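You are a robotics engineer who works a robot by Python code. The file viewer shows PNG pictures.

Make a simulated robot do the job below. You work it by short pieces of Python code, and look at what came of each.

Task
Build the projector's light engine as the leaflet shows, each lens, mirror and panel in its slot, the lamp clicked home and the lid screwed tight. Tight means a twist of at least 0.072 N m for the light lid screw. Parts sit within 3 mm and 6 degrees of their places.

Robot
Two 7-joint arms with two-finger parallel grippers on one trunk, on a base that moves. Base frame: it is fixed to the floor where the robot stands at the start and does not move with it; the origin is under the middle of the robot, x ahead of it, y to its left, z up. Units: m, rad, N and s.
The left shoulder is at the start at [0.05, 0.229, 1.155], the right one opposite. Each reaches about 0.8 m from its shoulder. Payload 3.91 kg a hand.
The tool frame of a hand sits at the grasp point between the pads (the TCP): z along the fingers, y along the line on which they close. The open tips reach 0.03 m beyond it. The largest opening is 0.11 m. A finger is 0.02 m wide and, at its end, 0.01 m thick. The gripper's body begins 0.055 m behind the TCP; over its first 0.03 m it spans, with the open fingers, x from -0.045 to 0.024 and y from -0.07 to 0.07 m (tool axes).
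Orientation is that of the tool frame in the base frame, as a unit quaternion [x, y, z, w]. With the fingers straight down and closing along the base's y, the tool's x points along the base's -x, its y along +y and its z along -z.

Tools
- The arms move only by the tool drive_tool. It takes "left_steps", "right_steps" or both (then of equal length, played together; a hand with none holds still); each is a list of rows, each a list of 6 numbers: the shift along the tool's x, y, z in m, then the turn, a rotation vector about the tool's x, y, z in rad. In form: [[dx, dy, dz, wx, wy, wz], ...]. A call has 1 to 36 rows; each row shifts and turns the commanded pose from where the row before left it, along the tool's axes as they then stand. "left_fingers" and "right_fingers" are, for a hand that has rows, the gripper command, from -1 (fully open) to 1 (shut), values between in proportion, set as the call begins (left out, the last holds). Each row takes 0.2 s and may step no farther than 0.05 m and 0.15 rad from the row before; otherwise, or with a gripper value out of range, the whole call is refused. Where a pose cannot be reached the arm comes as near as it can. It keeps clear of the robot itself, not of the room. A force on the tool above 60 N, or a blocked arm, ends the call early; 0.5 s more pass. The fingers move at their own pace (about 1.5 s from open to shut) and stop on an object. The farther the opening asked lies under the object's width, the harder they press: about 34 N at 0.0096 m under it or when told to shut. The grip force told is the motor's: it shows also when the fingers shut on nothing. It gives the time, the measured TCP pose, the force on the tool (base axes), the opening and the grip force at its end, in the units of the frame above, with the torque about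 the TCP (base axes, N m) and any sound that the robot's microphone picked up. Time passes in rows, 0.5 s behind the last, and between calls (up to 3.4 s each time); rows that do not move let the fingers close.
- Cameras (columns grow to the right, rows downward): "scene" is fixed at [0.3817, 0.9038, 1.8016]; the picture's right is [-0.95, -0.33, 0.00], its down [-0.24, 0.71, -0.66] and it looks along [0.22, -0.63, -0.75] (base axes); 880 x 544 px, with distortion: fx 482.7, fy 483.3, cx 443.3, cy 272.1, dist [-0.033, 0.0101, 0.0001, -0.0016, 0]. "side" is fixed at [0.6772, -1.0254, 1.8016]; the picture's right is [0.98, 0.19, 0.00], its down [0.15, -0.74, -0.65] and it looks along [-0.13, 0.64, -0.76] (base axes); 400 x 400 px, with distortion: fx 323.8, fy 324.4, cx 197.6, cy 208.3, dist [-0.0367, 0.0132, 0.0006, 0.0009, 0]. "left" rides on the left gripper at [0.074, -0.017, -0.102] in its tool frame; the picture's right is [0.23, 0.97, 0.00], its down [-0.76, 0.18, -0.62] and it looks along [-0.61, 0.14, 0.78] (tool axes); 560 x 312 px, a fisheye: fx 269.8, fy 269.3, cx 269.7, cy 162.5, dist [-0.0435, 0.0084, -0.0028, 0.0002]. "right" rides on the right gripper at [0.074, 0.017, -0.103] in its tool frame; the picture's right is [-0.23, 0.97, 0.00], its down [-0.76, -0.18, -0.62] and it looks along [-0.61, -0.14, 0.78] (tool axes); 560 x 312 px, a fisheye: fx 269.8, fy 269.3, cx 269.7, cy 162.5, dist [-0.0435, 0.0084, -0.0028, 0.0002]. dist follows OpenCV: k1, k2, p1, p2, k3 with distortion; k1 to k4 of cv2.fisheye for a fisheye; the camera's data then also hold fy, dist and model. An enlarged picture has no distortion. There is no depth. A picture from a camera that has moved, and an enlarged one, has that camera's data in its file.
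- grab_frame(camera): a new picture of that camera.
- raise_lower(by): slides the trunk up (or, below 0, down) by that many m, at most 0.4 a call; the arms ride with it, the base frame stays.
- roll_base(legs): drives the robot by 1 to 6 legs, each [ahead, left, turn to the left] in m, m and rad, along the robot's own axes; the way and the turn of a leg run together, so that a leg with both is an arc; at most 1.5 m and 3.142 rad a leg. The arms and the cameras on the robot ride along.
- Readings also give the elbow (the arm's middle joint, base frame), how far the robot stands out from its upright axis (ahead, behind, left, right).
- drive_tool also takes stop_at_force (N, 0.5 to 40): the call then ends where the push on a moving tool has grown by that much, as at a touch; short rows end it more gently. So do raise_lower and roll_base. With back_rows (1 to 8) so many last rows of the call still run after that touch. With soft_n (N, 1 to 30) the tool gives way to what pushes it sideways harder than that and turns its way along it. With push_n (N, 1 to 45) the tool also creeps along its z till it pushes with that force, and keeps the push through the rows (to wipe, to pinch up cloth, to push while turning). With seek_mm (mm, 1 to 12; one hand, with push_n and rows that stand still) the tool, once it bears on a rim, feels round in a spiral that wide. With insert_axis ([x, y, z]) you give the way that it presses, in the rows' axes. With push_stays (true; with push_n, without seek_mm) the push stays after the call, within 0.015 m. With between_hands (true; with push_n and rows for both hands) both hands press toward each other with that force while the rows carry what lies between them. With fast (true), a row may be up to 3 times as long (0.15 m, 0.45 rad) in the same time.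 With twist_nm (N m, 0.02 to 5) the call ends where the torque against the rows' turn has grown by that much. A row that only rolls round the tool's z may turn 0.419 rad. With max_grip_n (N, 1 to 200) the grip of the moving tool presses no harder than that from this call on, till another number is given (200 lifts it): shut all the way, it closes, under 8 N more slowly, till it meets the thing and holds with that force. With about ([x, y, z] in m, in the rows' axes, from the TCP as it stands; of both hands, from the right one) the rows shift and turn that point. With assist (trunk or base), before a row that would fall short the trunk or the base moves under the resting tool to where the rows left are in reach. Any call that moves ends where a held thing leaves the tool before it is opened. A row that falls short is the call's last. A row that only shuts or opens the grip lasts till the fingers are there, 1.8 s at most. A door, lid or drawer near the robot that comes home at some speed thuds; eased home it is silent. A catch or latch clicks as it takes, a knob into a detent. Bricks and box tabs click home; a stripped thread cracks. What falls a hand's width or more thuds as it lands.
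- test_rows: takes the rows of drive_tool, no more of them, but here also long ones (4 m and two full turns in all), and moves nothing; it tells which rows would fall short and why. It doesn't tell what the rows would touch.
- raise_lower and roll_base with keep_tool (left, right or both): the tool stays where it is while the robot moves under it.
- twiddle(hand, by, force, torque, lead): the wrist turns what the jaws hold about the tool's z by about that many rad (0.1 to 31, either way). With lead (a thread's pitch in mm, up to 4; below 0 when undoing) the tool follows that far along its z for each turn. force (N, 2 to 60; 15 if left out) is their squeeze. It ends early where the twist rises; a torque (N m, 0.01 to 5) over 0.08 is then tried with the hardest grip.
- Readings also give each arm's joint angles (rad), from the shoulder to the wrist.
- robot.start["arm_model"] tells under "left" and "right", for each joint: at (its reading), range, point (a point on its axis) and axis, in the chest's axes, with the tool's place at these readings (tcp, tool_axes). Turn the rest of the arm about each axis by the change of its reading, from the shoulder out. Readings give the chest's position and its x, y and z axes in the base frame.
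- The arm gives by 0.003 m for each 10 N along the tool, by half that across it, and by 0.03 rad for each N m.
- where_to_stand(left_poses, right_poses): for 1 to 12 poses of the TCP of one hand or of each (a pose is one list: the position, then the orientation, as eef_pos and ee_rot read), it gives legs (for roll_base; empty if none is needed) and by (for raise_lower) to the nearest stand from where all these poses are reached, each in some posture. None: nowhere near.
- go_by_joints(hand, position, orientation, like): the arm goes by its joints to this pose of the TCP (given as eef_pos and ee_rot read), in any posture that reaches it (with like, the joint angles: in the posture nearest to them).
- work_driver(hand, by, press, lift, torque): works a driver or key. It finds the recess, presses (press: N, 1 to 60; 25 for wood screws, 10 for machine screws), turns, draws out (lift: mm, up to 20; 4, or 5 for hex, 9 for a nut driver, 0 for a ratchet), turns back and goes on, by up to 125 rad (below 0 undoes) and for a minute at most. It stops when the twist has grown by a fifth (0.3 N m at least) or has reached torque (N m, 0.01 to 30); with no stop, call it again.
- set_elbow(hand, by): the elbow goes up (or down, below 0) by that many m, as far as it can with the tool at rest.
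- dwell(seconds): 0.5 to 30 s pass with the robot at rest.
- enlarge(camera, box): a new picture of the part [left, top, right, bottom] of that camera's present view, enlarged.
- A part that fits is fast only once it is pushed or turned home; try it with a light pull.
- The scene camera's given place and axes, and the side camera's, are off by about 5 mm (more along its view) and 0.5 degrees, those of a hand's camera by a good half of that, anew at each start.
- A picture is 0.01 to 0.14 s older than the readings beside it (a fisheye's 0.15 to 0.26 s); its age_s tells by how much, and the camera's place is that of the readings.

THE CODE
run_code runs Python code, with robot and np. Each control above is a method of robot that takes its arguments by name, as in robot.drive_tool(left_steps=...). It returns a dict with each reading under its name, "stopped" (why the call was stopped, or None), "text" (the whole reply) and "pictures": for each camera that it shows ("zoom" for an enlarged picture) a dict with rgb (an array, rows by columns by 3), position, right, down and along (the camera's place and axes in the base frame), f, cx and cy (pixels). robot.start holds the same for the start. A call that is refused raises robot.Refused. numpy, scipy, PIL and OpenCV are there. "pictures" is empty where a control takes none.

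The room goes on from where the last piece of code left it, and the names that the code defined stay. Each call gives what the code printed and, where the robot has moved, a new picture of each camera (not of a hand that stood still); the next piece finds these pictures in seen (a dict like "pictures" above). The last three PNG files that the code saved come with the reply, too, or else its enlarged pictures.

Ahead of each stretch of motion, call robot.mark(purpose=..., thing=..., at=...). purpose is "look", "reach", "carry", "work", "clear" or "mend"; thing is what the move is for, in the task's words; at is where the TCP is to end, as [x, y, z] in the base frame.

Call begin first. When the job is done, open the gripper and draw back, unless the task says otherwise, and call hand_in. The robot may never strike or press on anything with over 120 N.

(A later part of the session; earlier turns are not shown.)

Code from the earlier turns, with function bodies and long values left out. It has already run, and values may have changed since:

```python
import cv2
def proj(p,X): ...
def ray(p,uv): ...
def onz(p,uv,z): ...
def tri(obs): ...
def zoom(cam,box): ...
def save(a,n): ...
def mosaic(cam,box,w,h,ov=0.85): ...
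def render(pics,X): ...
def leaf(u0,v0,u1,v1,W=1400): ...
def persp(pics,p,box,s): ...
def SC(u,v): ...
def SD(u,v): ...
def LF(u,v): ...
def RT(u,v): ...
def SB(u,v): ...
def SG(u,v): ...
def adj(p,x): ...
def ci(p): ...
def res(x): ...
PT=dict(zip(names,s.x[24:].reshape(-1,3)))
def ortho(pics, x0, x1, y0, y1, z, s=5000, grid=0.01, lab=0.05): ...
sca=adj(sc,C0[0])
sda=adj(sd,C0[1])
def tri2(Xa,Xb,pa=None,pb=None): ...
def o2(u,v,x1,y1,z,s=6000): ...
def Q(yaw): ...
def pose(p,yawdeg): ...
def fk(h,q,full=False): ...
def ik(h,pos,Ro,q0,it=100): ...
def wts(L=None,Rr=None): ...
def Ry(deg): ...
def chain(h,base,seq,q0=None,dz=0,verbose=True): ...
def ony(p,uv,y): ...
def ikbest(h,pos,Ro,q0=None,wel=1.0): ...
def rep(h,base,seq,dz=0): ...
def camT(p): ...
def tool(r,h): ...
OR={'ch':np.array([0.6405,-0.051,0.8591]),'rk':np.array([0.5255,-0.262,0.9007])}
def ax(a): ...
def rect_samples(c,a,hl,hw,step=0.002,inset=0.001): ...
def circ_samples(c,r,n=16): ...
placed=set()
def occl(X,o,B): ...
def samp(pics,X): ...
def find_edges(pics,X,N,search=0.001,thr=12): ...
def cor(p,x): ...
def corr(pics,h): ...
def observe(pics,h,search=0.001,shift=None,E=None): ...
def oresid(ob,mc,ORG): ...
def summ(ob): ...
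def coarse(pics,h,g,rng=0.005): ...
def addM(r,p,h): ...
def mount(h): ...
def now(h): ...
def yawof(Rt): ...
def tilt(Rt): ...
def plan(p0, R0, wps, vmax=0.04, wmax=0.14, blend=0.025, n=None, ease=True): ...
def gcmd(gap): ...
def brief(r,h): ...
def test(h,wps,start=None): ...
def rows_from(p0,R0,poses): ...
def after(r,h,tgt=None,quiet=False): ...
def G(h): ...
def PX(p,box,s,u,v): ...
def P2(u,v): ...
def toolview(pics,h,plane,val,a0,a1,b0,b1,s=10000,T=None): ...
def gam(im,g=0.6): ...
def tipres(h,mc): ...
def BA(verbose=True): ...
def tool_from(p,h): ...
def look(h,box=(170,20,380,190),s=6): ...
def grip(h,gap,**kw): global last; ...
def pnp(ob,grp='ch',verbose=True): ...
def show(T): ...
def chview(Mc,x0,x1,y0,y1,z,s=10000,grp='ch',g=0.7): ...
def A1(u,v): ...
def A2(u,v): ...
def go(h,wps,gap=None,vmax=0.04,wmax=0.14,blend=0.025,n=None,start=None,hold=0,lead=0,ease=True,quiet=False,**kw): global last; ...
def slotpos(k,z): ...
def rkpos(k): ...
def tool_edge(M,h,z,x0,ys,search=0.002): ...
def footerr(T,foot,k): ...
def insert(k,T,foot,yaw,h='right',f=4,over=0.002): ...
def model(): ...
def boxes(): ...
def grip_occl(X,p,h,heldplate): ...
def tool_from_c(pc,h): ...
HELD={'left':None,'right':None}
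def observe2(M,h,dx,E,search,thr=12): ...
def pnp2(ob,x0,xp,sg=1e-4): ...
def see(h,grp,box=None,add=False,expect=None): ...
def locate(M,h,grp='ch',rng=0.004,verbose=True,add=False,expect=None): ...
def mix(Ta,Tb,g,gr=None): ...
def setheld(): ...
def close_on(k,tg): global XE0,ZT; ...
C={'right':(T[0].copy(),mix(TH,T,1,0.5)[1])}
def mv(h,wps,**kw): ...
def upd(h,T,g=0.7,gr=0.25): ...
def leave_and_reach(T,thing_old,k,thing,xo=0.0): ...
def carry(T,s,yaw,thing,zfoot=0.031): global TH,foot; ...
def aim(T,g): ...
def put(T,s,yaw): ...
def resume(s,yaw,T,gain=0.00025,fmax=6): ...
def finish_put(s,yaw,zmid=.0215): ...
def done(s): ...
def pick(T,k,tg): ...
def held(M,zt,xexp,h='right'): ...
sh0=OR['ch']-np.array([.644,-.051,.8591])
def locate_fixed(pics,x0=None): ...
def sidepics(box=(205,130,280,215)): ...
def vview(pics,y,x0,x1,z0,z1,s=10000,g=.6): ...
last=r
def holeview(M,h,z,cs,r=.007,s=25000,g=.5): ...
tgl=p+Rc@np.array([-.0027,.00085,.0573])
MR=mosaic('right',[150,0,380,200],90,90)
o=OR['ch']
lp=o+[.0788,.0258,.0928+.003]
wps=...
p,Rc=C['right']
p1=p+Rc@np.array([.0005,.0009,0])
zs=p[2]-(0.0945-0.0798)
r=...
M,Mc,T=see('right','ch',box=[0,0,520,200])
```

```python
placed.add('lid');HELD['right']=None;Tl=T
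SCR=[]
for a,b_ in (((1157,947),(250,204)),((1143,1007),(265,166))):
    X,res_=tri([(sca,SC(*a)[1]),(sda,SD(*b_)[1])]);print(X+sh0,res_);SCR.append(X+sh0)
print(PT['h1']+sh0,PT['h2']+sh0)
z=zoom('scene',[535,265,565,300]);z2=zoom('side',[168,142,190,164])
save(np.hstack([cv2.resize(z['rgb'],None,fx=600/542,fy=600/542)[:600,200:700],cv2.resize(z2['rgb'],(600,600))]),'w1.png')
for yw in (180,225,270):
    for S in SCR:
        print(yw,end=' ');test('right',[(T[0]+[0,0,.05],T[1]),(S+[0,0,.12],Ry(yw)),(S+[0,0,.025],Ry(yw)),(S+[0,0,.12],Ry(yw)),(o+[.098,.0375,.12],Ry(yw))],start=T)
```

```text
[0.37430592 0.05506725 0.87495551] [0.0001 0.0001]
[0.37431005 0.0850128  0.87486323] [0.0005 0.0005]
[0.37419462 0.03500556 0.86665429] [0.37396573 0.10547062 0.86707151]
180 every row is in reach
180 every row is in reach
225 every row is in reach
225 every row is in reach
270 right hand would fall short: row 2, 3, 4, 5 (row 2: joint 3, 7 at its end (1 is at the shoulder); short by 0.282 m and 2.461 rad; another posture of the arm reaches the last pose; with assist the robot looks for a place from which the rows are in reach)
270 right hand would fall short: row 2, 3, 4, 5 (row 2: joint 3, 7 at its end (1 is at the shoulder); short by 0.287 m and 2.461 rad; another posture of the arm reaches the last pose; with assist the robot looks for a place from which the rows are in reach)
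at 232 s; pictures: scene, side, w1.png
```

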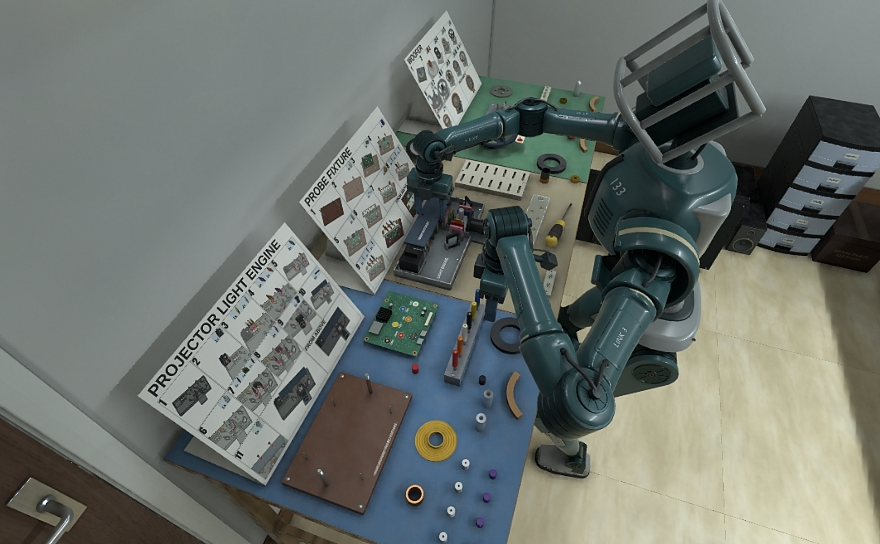

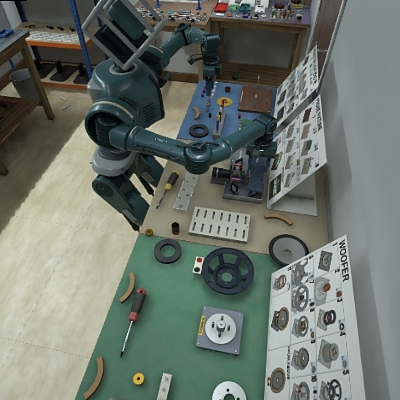

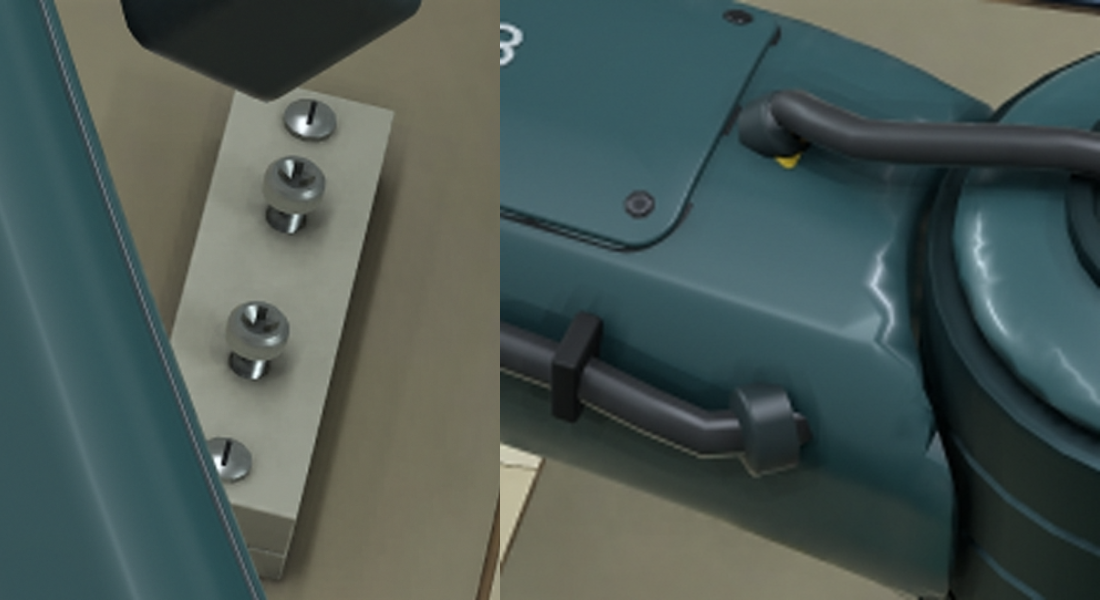

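```python
C['right']=(Tl[0]+[.0005,0,-.001],C['right'][1])
robot.mark(purpose='clear',thing='lid',at=[float(v) for v in Tl[0]])
r=robot.drive_tool(right_steps=[[0.]*6],right_fingers=gcmd(0.064))
S=SCR[0];hv=np.array([S[0],S[1],.932])
robot.mark(purpose='reach',thing='first lid screw',at=[float(S[0]),float(S[1]),.902])
p,Rc=C['right']
mv('right',[(p+[0,0,.055],Rc),(hv+[0,0,.05],Ry(180)),(hv,Ry(180))],vmax=0.04,blend=0.02,hold=2)
MR=mosaic('right',[180,20,360,170],90,90)
save(gam(toolview(MR,'right','z',.056,-.055,.035,-.03,.025,12000),.7),'w1.png')
```

```text
right t 236.3 stopped None pos [0.3747, 0.054, 0.9313] F [0.5, -0.9, 0.1] T [0.01, -0.04, 0.01] gap 0.0637 grip 0.0 q [1.431, 0.08, -1.632, 2.248, -1.726, 1.606, 2.176]
    ["right joints allow a turn about the tool's z of: [0.873, -2.443]"]
   at [0.3741 0.0543 0.9333] yaw 179.57 tilt [ 0.11 -0.07] err mm [-0.2  -0.77  1.28] rot mrad [-1.3 -1.9 -7.4]
at 236 s; pictures: scene, right, side, w1.png
```

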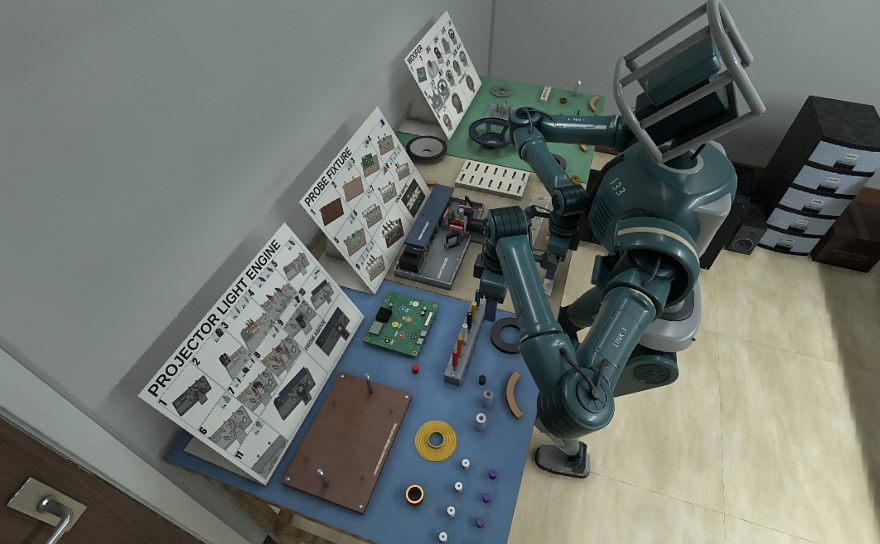

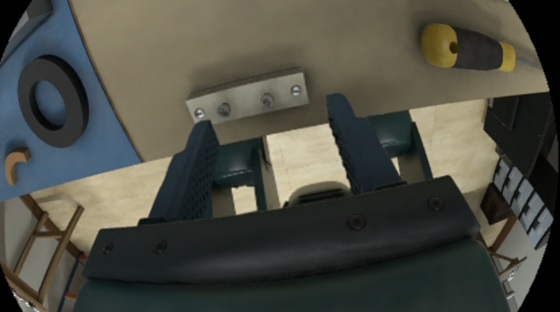

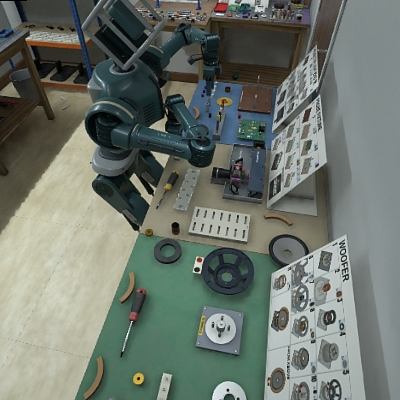

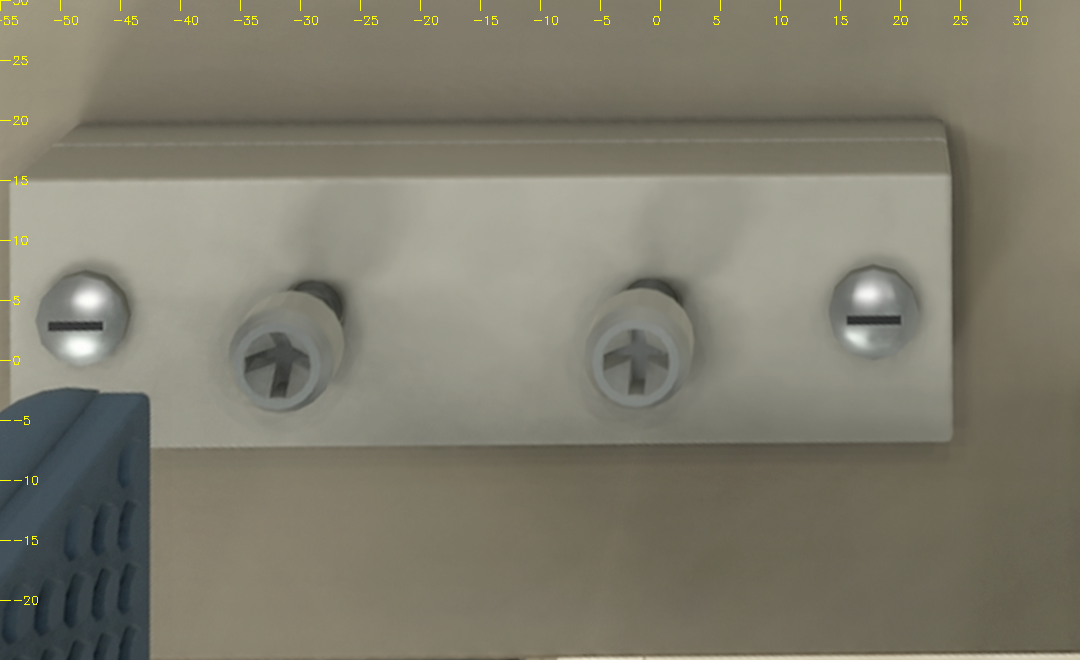

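```python
print(C['right'])
r=robot.grab_frame(camera='scene'); save(r['pictures']['scene']['rgb'],'w1.png')
r=robot.grab_frame(camera='side'); save(r['pictures']['side']['rgb'],'w2.png')
r=robot.grab_frame(camera='right'); save(r['pictures']['right']['rgb'],'w3.png')
print(r['text'])
```

```text
(array([0.37430592, 0.05506725, 0.932     ]), array([[ 1., -0.,  0.],
       [-0., -1.,  0.],
       [-0.,  0., -1.]]))
taken
at 236 s; pictures: w1.png, w2.png, w3.png
```

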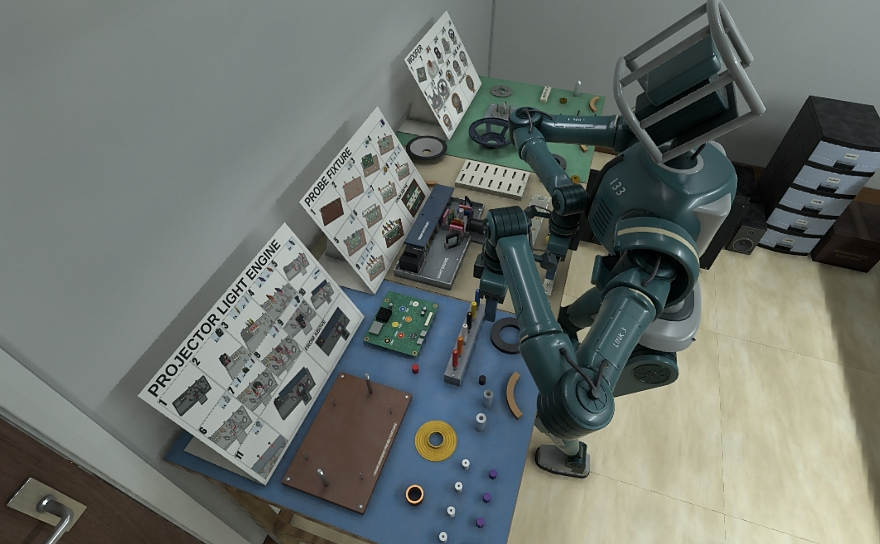

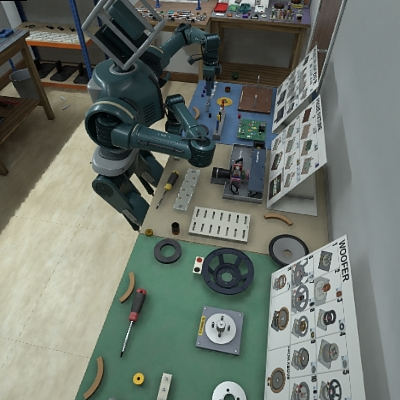

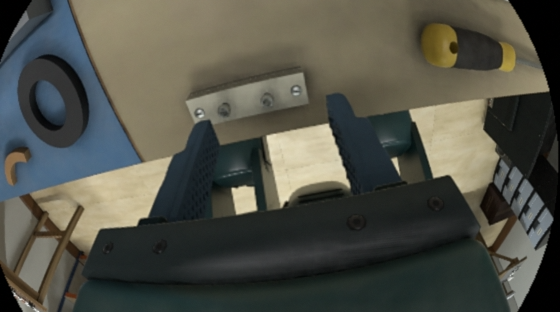

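```python
z=zoom('scene',[205,410,295,490]); a=z['rgb']; print(a.shape)
save(a,'w1.png')
z=zoom('right',[190,60,320,135]); save(z['rgb'],'w2.png')
z=zoom('scene',[265,290,365,430]); save(z['rgb'],'w3.png')
```

```text
(542, 880, 3)
at 236 s; pictures: w1.png, w2.png, w3.png
```

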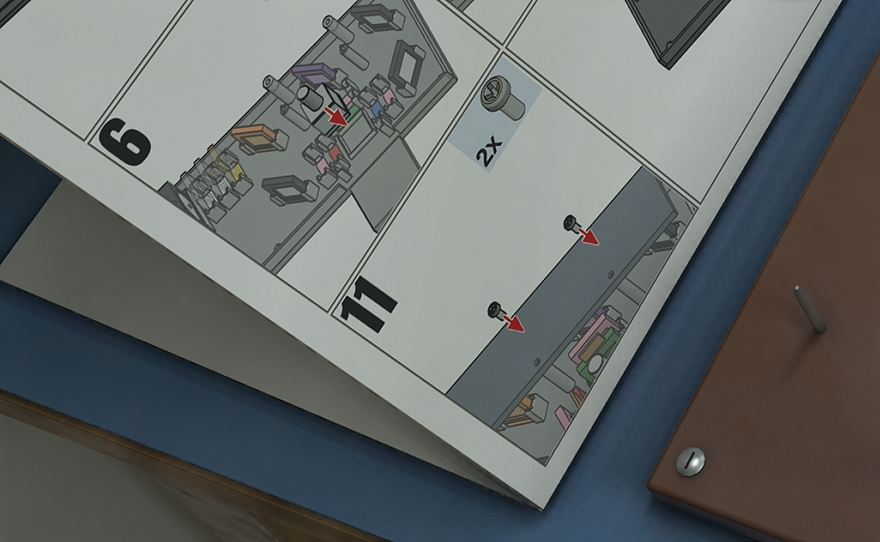

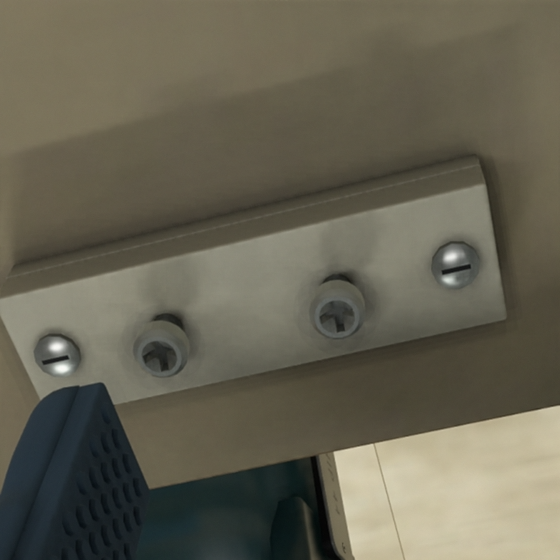

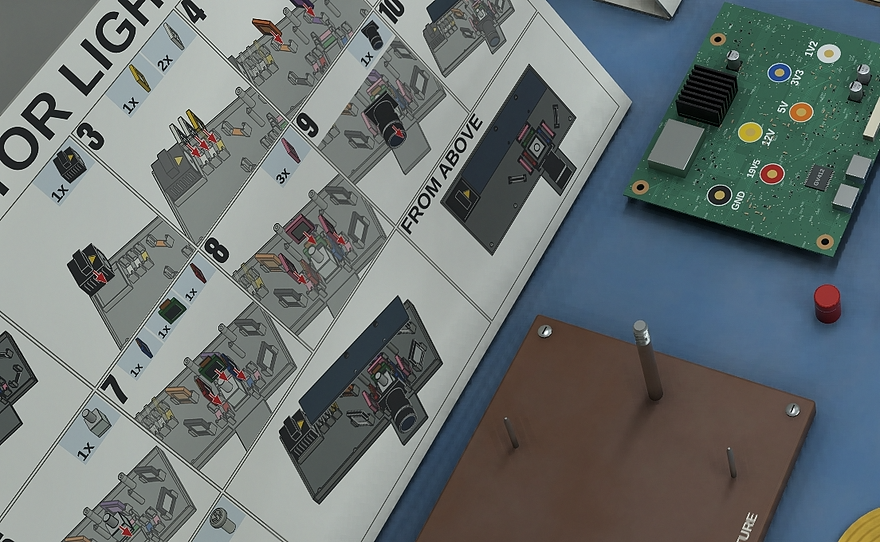

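```python
M=mosaic('right',[210,75,290,125],50,28)
print(len(M))
im1=gam(toolview(M,'right','z',0.057,-0.040,0.008,-0.012,0.010,25000),0.6)
save(im1,'w1.png')
im2=gam(toolview(M,'right','x',-0.001,-0.040,0.008,0.042,0.076,25000),0.6)
save(im2,'w2.png')
print(now('right'))
```

```text
4
(array([0.37410707, 0.05429255, 0.93328189]), array([[ 0.99997049, -0.00744851,  0.00188303],
       [-0.00744611, -0.99997146, -0.00127821],
       [ 0.0018925 ,  0.00126415, -0.99999741]]))
at 236 s; pictures: w1.png, w2.png
```

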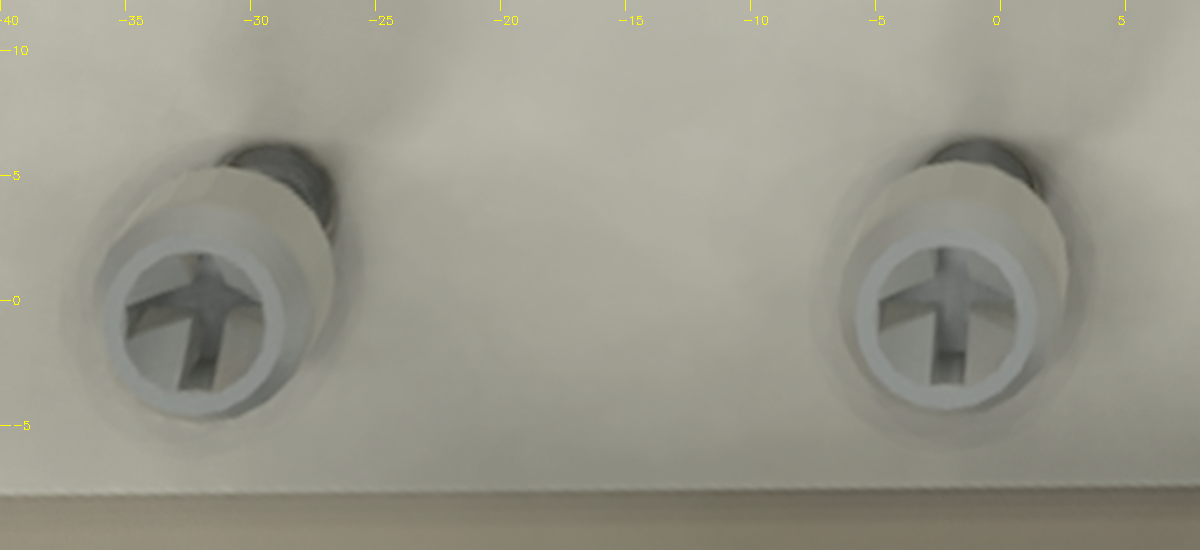

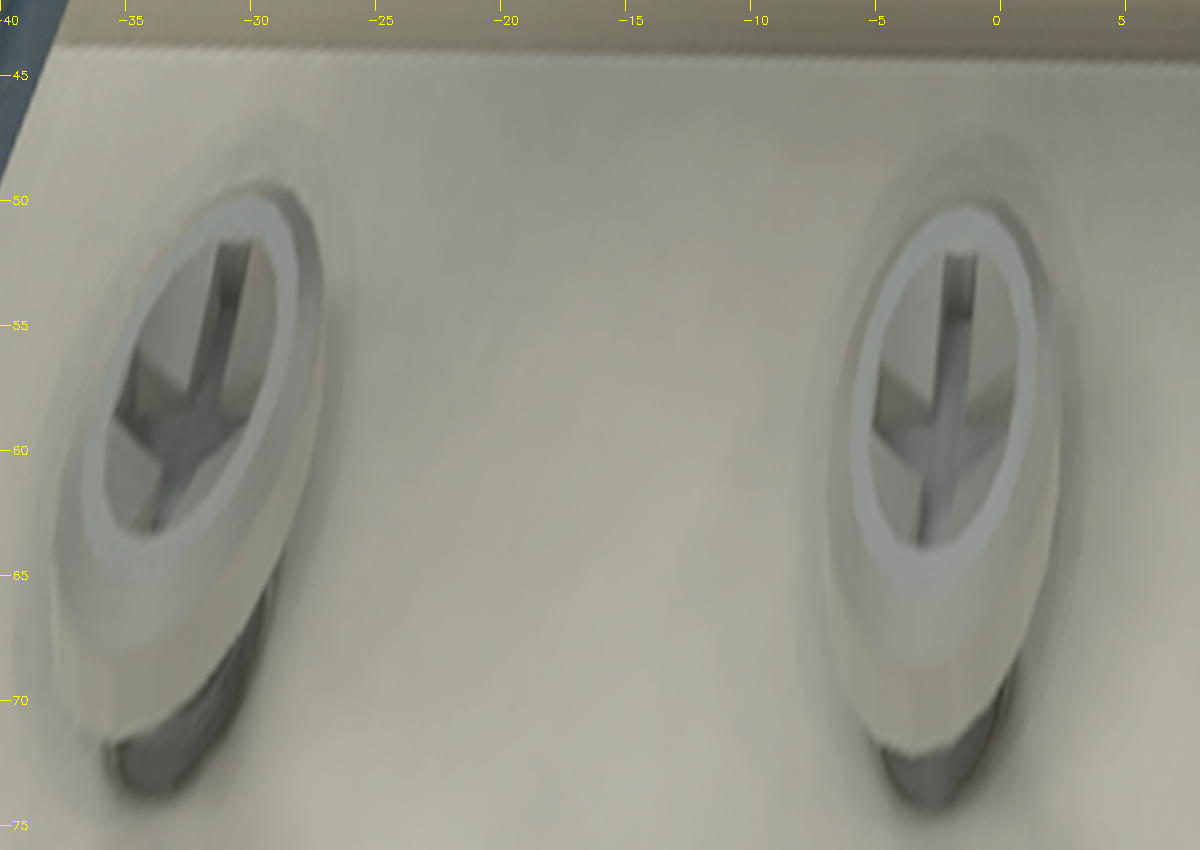

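```python
MF=mosaic('right',[170,85,380,190],70,40)
def yview(pics,h,val,x0,x1,z0,z1,s=20000):
    t,Rt=tool_from(pics[0],h)
    A,B_=np.meshgrid(np.arange(x0,x1,1/s),np.arange(z0,z1,1/s))
    Xl=np.stack([A,np.full_like(A,val),B_],-1)
    im=render(corr(pics,h),t+Xl@Rt.T).copy()
    im=gam(im,0.5).copy()
    for a in np.arange(np.ceil(x0/.005)*.005,x1,.005):
        u=int(round((a-x0)*s));cv2.line(im,(u,0),(u,10),(255,255,0),1);cv2.putText(im,'%d'%round(a*1000),(u-8,24),0,0.4,(255,255,0),1)
    for b_ in np.arange(np.ceil(z0/.005)*.005,z1,.005):
        v=int(round((b_-z0)*s));cv2.line(im,(0,v),(10,v),(255,255,0),1);cv2.putText(im,'%d'%round(b_*1000),(14,v+4),0,0.4,(255,255,0),1)
    return im
print(last['text'])
save(np.hstack([yview(MF,'right',-0.032,-0.016,0.016,0.0,0.038),yview(MF,'right',0.032,-0.016,0.016,0.0,0.038)]),'w1.png')
```

```text
time: 236.3
left_eef_pos: [0.4668, 0.3184, 1.062]
left_ee_rot: [0.001, 1.0, 0.001, 0.004]
left_force: [0.4, -0.8, 0.2]
left_mean force: [-0.09, 0.21, -0.11]
left_ft_torque: [-0.02, 0.02, 0.03]
left_finger_gap: 0.056
left_finger_force: 0.0
left_joint angles: [1.738, 1.367, -1.365, 2.36, -1.286, 1.801, -2.112]
left_elbow: [0.2986, 0.5578, 1.174]
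right_eef_pos: [0.3747, 0.054, 0.9313]
right_ee_rot: [1.0, -0.005, 0.002, 0.0]
right_force: [0.5, -0.9, 0.1]
right_mean force: [-0.02, 0.04, -0.03]
right_ft_torque: [0.01, -0.04, 0.01]
right_finger_gap: 0.0637
right_finger_force: 0.0
right_joint angles: [1.431, 0.08, -1.632, 2.248, -1.726, 1.606, 2.176]
right_elbow: [0.5258, -0.2054, 1.1154]
right joints allow a turn about the tool's z of: [0.873, -2.443]
trunk travel left (down, up): [-0.379, 0.124]
robot x, y, heading: [0.1699, 0.0315, -0.005]
stands out: [0.424, 0.295, 0.591, 0.298]
chest position: [0.1693, 0.0299, 1.1598]
chest axes: [[1.0, -0.0016, 0.0], [0.0016, 1.0, 0.0], [0.0, 0.0, 1.0]]
at 236 s; pictures: w1.png
```

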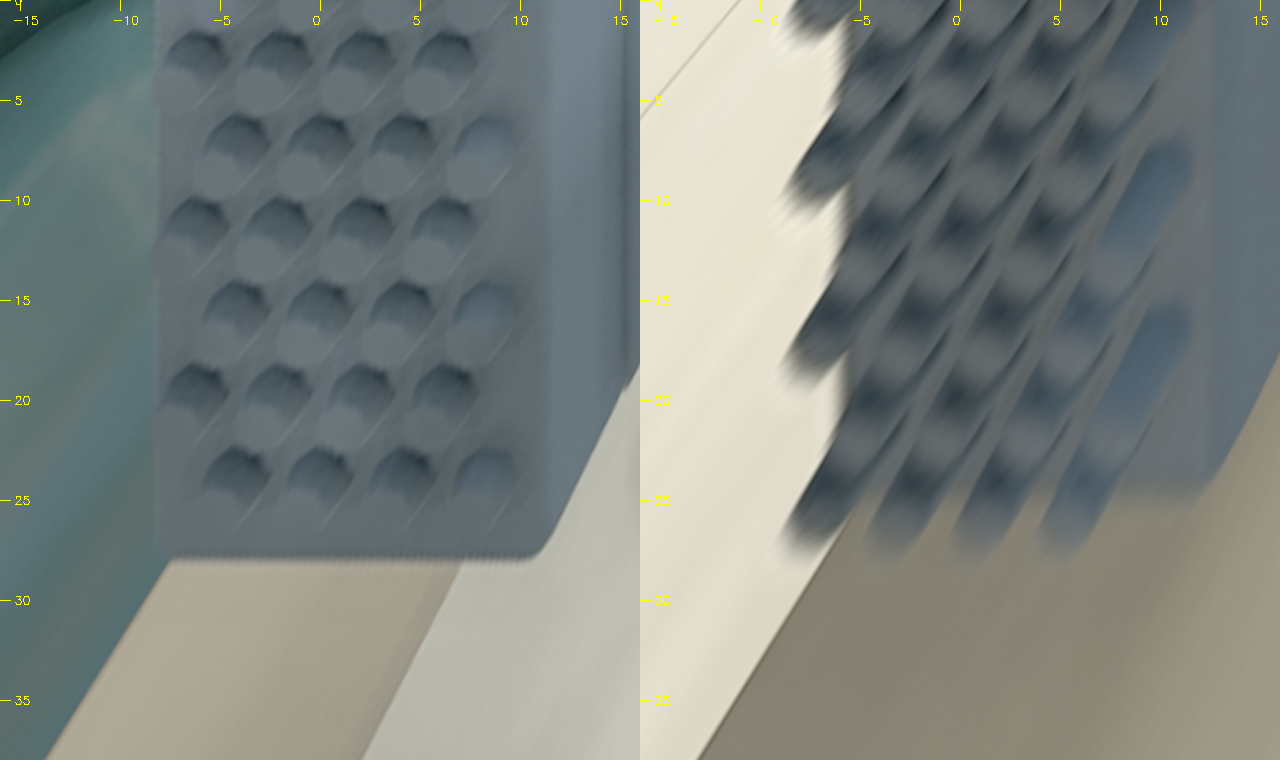

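```python
print([ (j['range']) for j in robot.start['arm_model']['right']['joints']] if 'joints' in robot.start['arm_model']['right'] else robot.start['arm_model']['right'].keys())
S1=np.array([0.3743-0.0009,0.05507+0.0021,0.0])
robot.mark(purpose='reach',thing='first lid screw',at=[float(S1[0]),float(S1[1]),0.9008])
r=mv('right',[(np.array([S1[0],S1[1],0.909]),Ry(180))],gap=0.018,n=6,hold=2)
M=mosaic('right',[235,85,305,135],50,28)
im1=gam(toolview(M,'right','z',0.034,-0.016,0.016,-0.014,0.014,25000),0.6)
save(im1,'w1.png')
```

```text
dict_keys(['at', 'range', 'point', 'axis', 'slides', 'tcp', 'tool_axes'])
right t 238.0 stopped None pos [0.3745, 0.058, 0.9099] F [0.4, 0.7, 0.2] T [-0.01, -0.01, 0.0] gap 0.0183 grip 0.1 q [1.396, 0.073, -1.689, 2.225, -1.792, 1.576, 2.162]
    ["right joints allow a turn about the tool's z of: [0.873, -2.443]"]
   at [0.3743 0.0573 0.9106] yaw 179.82 tilt [ 0.2 -0. ] err mm [0.9  0.13 1.58] rot mrad [-0.1 -3.5 -3.1]
at 238 s; pictures: scene, right, side, w1.png
```

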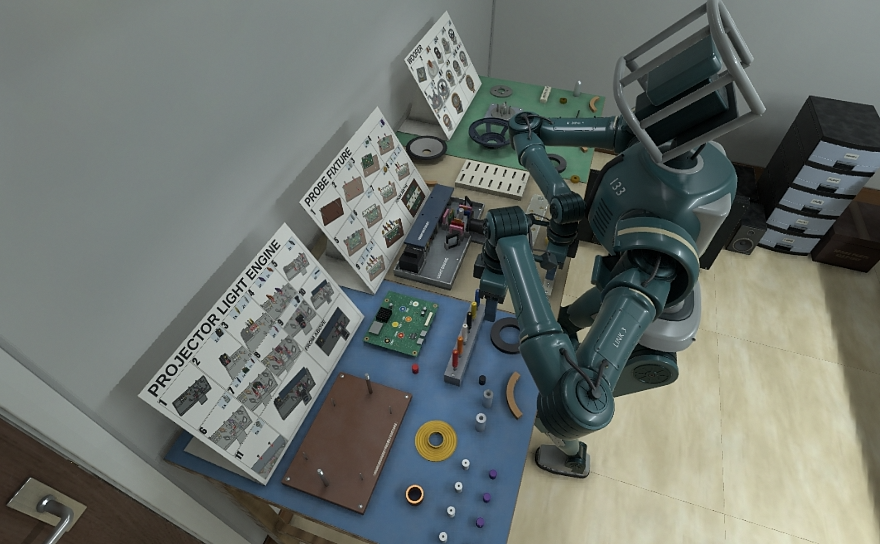

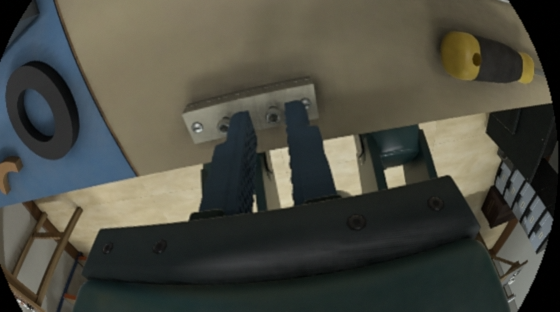

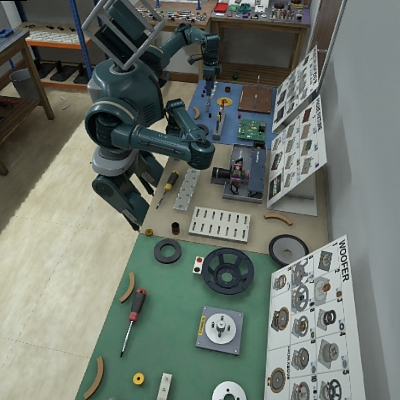

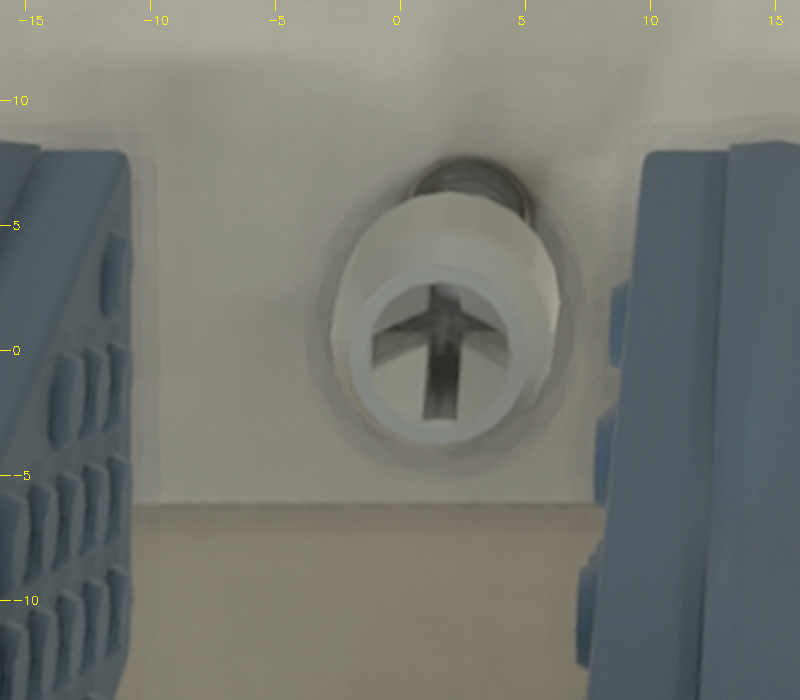

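```python
p=C['right'][0]+np.array([-0.0002,-0.0011,-0.0083])
r=mv('right',[(p,Ry(180))],gap=0.015,n=3,hold=2)
M=mosaic('right',[235,85,305,135],50,28)
im1=gam(toolview(M,'right','z',0.0257,-0.016,0.016,-0.014,0.014,25000),0.6)
save(im1,'w1.png')
```

```text
right t 239.1 stopped None pos [0.374, 0.0568, 0.9006] F [0.7, -0.1, -0.1] T [0.02, 0.01, 0.0] gap 0.0152 grip 0.1 q [1.382, 0.079, -1.712, 2.22, -1.817, 1.564, 2.159]
    ["right joints allow a turn about the tool's z of: [0.873, -2.443]"]
   at [0.3754 0.0574 0.9023] yaw 179.88 tilt [0.19 0.  ] err mm [2.16 1.37 1.6 ] rot mrad [ 0.  -3.3 -2.1]
at 239 s; pictures: scene, right, side, w1.png
```

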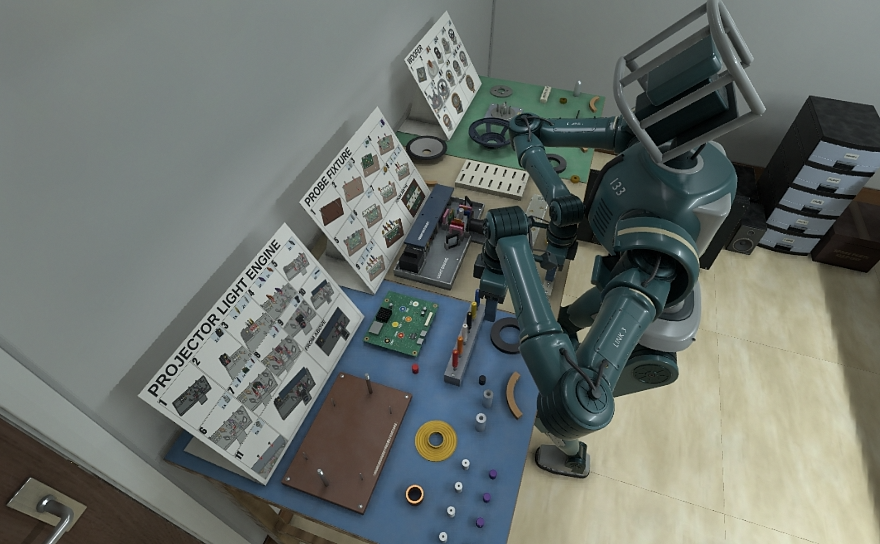

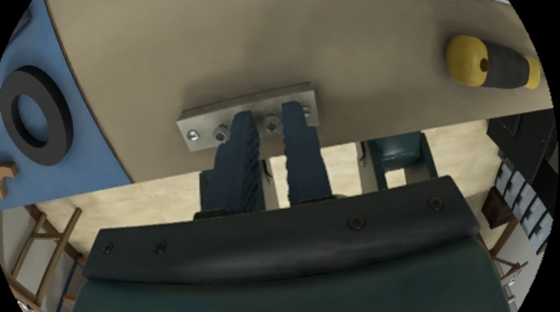

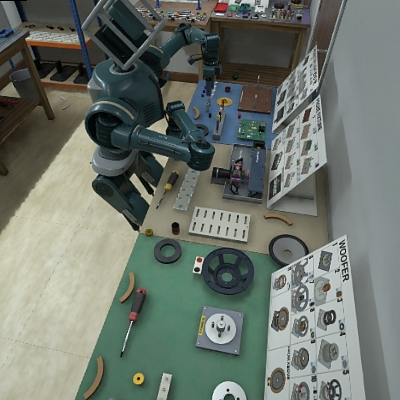

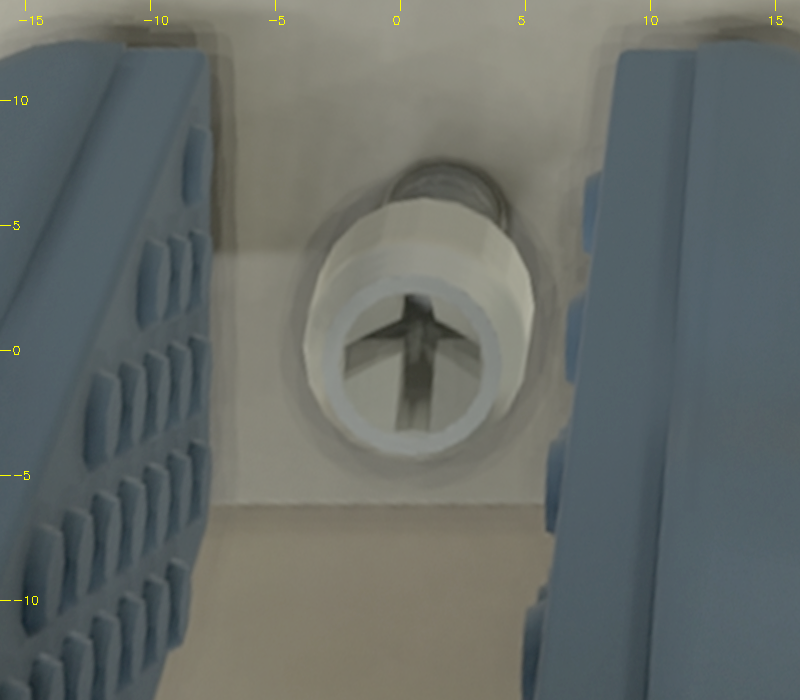

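```python
p=C['right'][0]+np.array([-0.0004,-0.0004,0.0])
r=mv('right',[(p,Ry(180))],gap=0.0,n=1,hold=6,max_grip_n=20)
M=mosaic('right',[235,85,305,135],50,28)
im1=gam(toolview(M,'right','z',0.0257,-0.016,0.016,-0.014,0.014,25000),0.6)
save(im1,'w1.png')
print(r['text'])
```

```text
right t 241.3 stopped None pos [0.3735, 0.0564, 0.9009] F [0.0, -0.2, 3.3] T [-0.03, 0.0, 0.01] gap 0.008 grip 23.7 q [1.382, 0.077, -1.712, 2.224, -1.817, 1.564, 2.162]
    ["right joints allow a turn about the tool's z of: [0.873, -2.443]"]
   at [0.3744 0.0572 0.9029] yaw 179.84 tilt [ 0.18 -0.01] err mm [1.64 1.5  2.22] rot mrad [-0.2 -3.1 -2.8]
time: 241.3
left_eef_pos: [0.4667, 0.3185, 1.062]
left_ee_rot: [0.0, 1.0, 0.001, 0.004]
left_force: [-0.2, 0.7, 0.6]
left_mean force: [0.12, 0.1, 0.15]
left_ft_torque: [0.02, -0.02, -0.01]
left_finger_gap: 0.056
left_finger_force: 0.1
left_joint angles: [1.738, 1.367, -1.365, 2.36, -1.286, 1.801, -2.112]
left_elbow: [0.2986, 0.5578, 1.174]
right_eef_pos: [0.3735, 0.0564, 0.9009]
right_ee_rot: [1.0, -0.002, 0.002, 0.001]
right_force: [0.0, -0.2, 3.3]
right_mean force: [-0.09, -0.14, 2.87]
right_ft_torque: [-0.03, 0.0, 0.01]
right_finger_gap: 0.008
right_finger_force: 23.7
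right_joint angles: [1.382, 0.077, -1.712, 2.224, -1.817, 1.564, 2.162]
right_elbow: [0.5235, -0.2041, 1.0941]
right joints allow a turn about the tool's z of: [0.873, -2.443]
trunk travel left (down, up): [-0.379, 0.124]
robot x, y, heading: [0.1699, 0.0315, -0.005]
stands out: [0.423, 0.295, 0.591, 0.3]
chest position: [0.1693, 0.0299, 1.1598]
chest axes: [[1.0, -0.0016, 0.0001], [0.0016, 1.0, 0.0], [-0.0001, 0.0, 1.0]]
at 241 s; pictures: scene, right, side, w1.png
```

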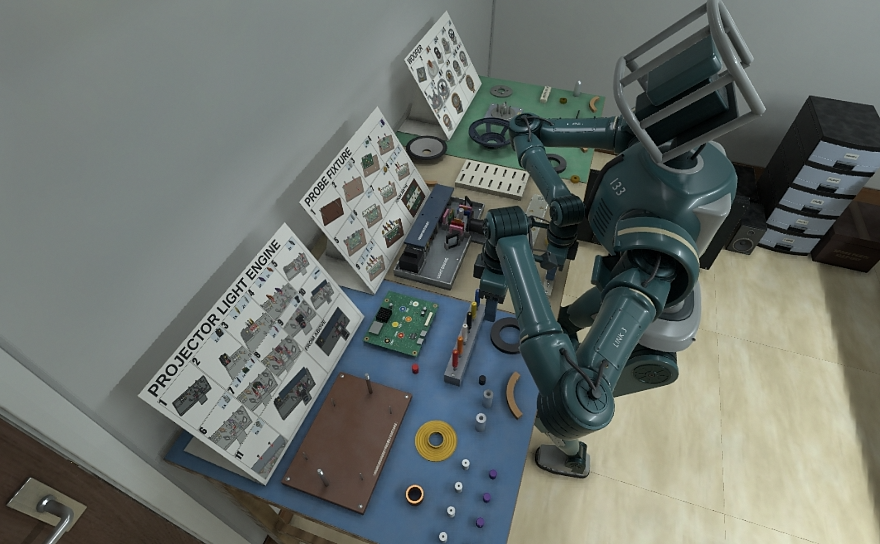

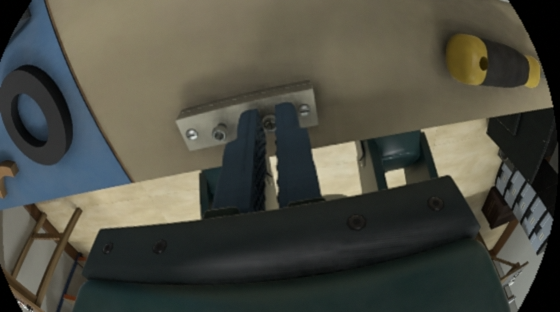

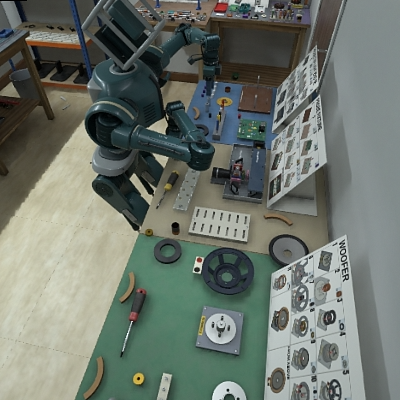

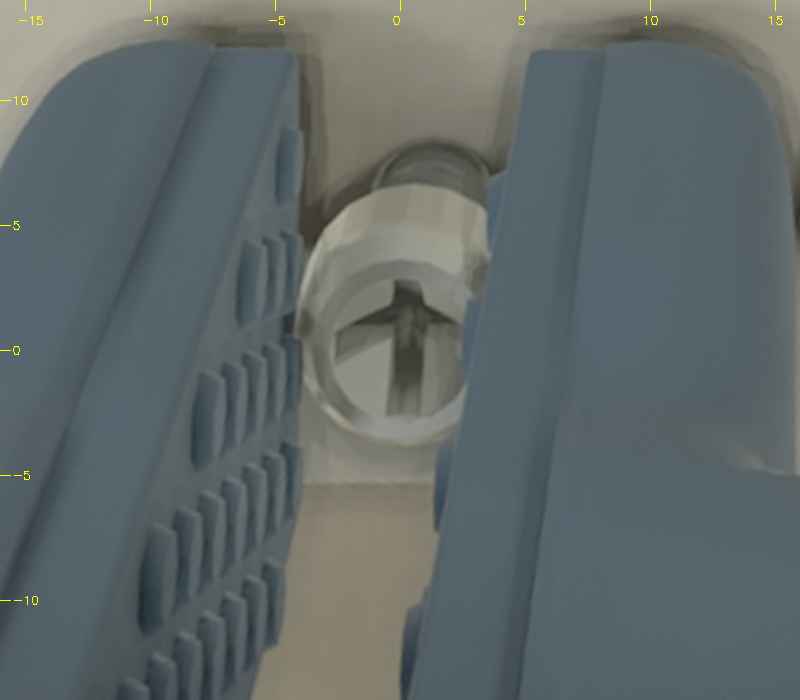

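```python
o=OR['ch']
POST=[o+np.array([0.098,-0.0375,0.056]),o+np.array([0.098,0.0375,0.056])]
print(POST)
robot.mark(purpose='carry',thing='first lid screw',at=[float(POST[0][0]),float(POST[0][1]),float(POST[0][2]+0.036)])
p=C['right'][0]+np.array([0,0,0.035])
r=mv('right',[(p,Ry(180))],n=6,hold=2)
M=mosaic('right',[235,75,305,135],50,28)
im1=gam(toolview(M,'right','z',0.0257,-0.012,0.012,-0.016,0.012,25000),0.6)
im2=gam(toolview(M,'right','x',0.0,-0.012,0.012,0.022,0.050,25000),0.6)
save(np.hstack([im1[:700],im2[:700]]),'w1.png')
```

```text
[array([ 0.7447521 , -0.08611418,  0.91568722]), array([ 0.7447521 , -0.01111418,  0.91568722])]
right t 243.0 stopped None pos [0.3741, 0.0569, 0.9368] F [0.4, 0.2, -0.3] T [-0.02, -0.01, 0.0] gap 0.008 grip 23.4 q [1.436, 0.073, -1.614, 2.248, -1.712, 1.614, 2.176]
    ["right joints allow a turn about the tool's z of: [0.873, -2.443]"]
   at [0.3752 0.0557 0.9381] yaw 179.82 tilt [0.25 0.03] err mm [ 2.38 -0.    2.43] rot mrad [ 0.5 -4.4 -3.2]
at 243 s; pictures: scene, right, side, w1.png
```

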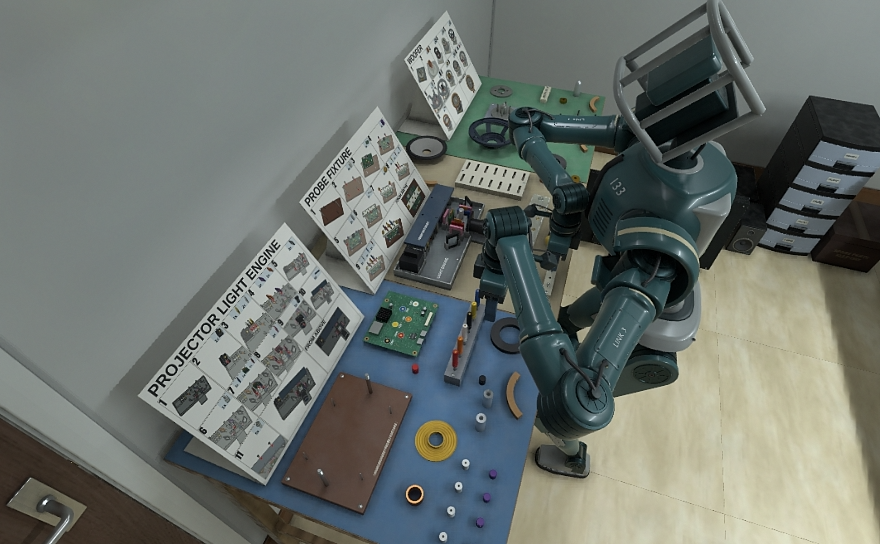

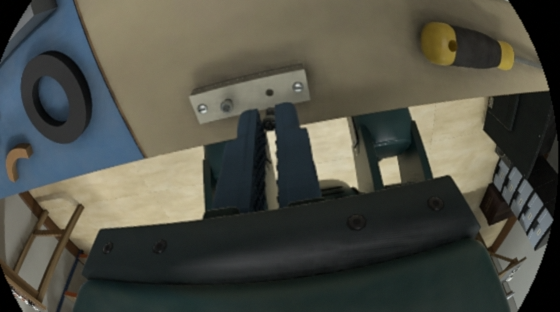

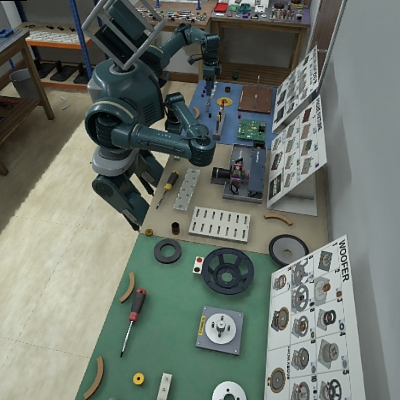

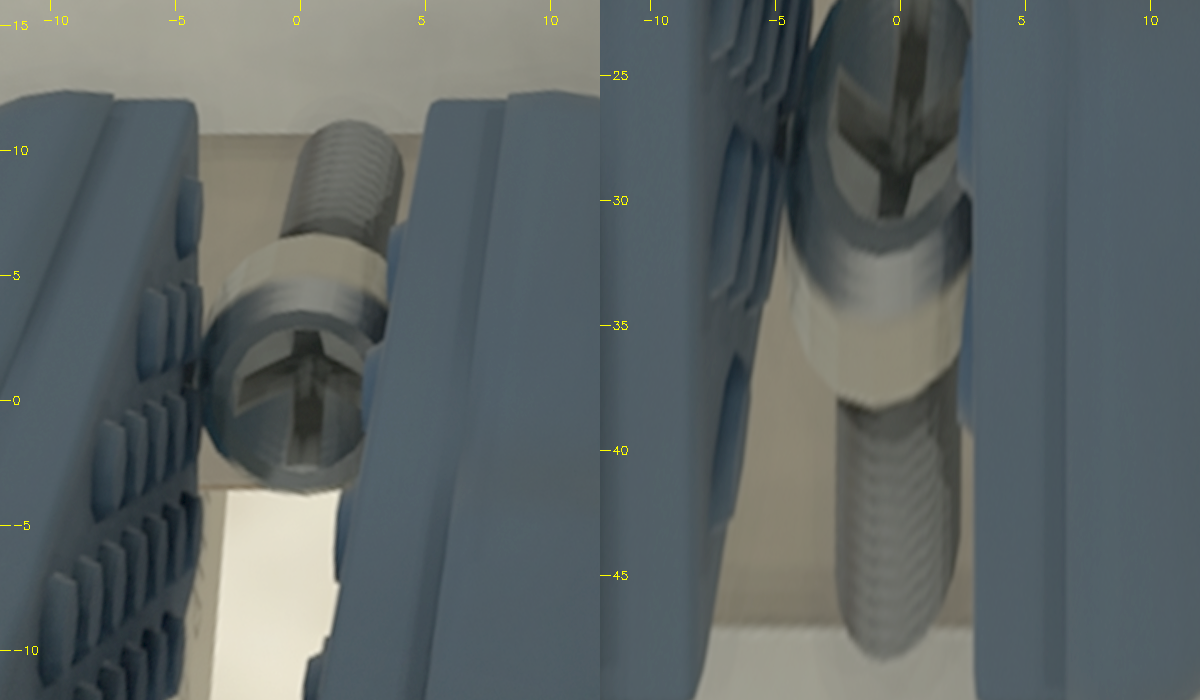

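```python
print(robot.start['arm_model']['right']['range'])
P0=POST[0]+np.array([0,0,0.0437+0.006])
for yaw in (180,225,270,300,135,90):
    print(yaw)
    try:
        test('right',[(np.array([0.40,0.05,1.0]),Ry(180)),(np.array([P0[0]-0.02,P0[1],1.0]),Ry((180+yaw)/2)),(P0,Ry(yaw))],start=C['right'])
    except Exception as e: print(e)
```

```text
[[-1.15192, 2.96706], [-0.40143, 2.56563], [-2.56563, 2.56563], [0.03491, 2.51327], [-2.86234, 2.86234], [-2.00713, 2.00713], [-3.00197, 3.00197]]
180
every row is in reach
225
every row is in reach
270
every row is in reach
300
every row is in reach
135
every row is in reach
90
every row is in reach
at 243 s; pictures: scene, side
```

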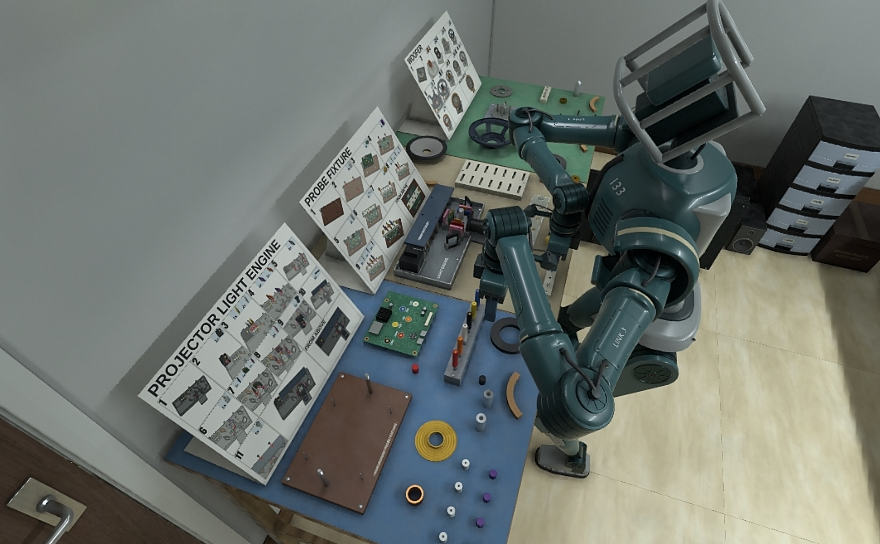

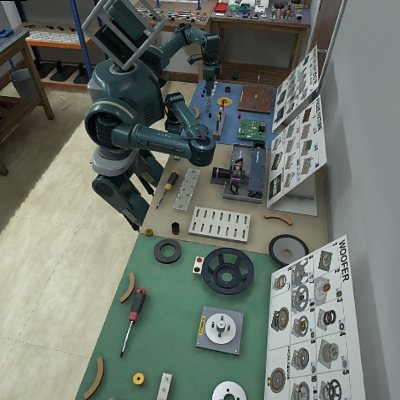

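```python
r=mv('right',[(np.array([0.40,0.05,1.0]),Ry(186)),(np.array([P0[0]-0.03,P0[1]+0.01,1.0]),Ry(262)),(P0,Ry(270))],hold=2,blend=0.04)
M=mosaic('right',[225,55,315,135],50,28)
im1=gam(toolview(M,'right','z',0.0497,-0.016,0.016,-0.016,0.016,25000),0.5)
save(im1,'w1.png')
```

```text
right t 246.5 stopped None pos [0.7463, -0.0874, 0.9662] F [0.5, 0.1, 0.1] T [0.0, 0.0, 0.0] gap 0.008 grip 23.4 q [1.51, 0.333, -1.47, 1.117, -1.662, 1.62, -0.787]
    ["right joints allow a turn about the tool's z of: [3.84, -2.094]"]
   at [ 0.7448 -0.0876  0.9672] yaw -90.49 tilt [ 0.01 -0.14] err mm [ 0.06 -1.51  1.84] rot mrad [-2.5 -0.3 -8.5]
at 247 s; pictures: scene, right, side, w1.png
```

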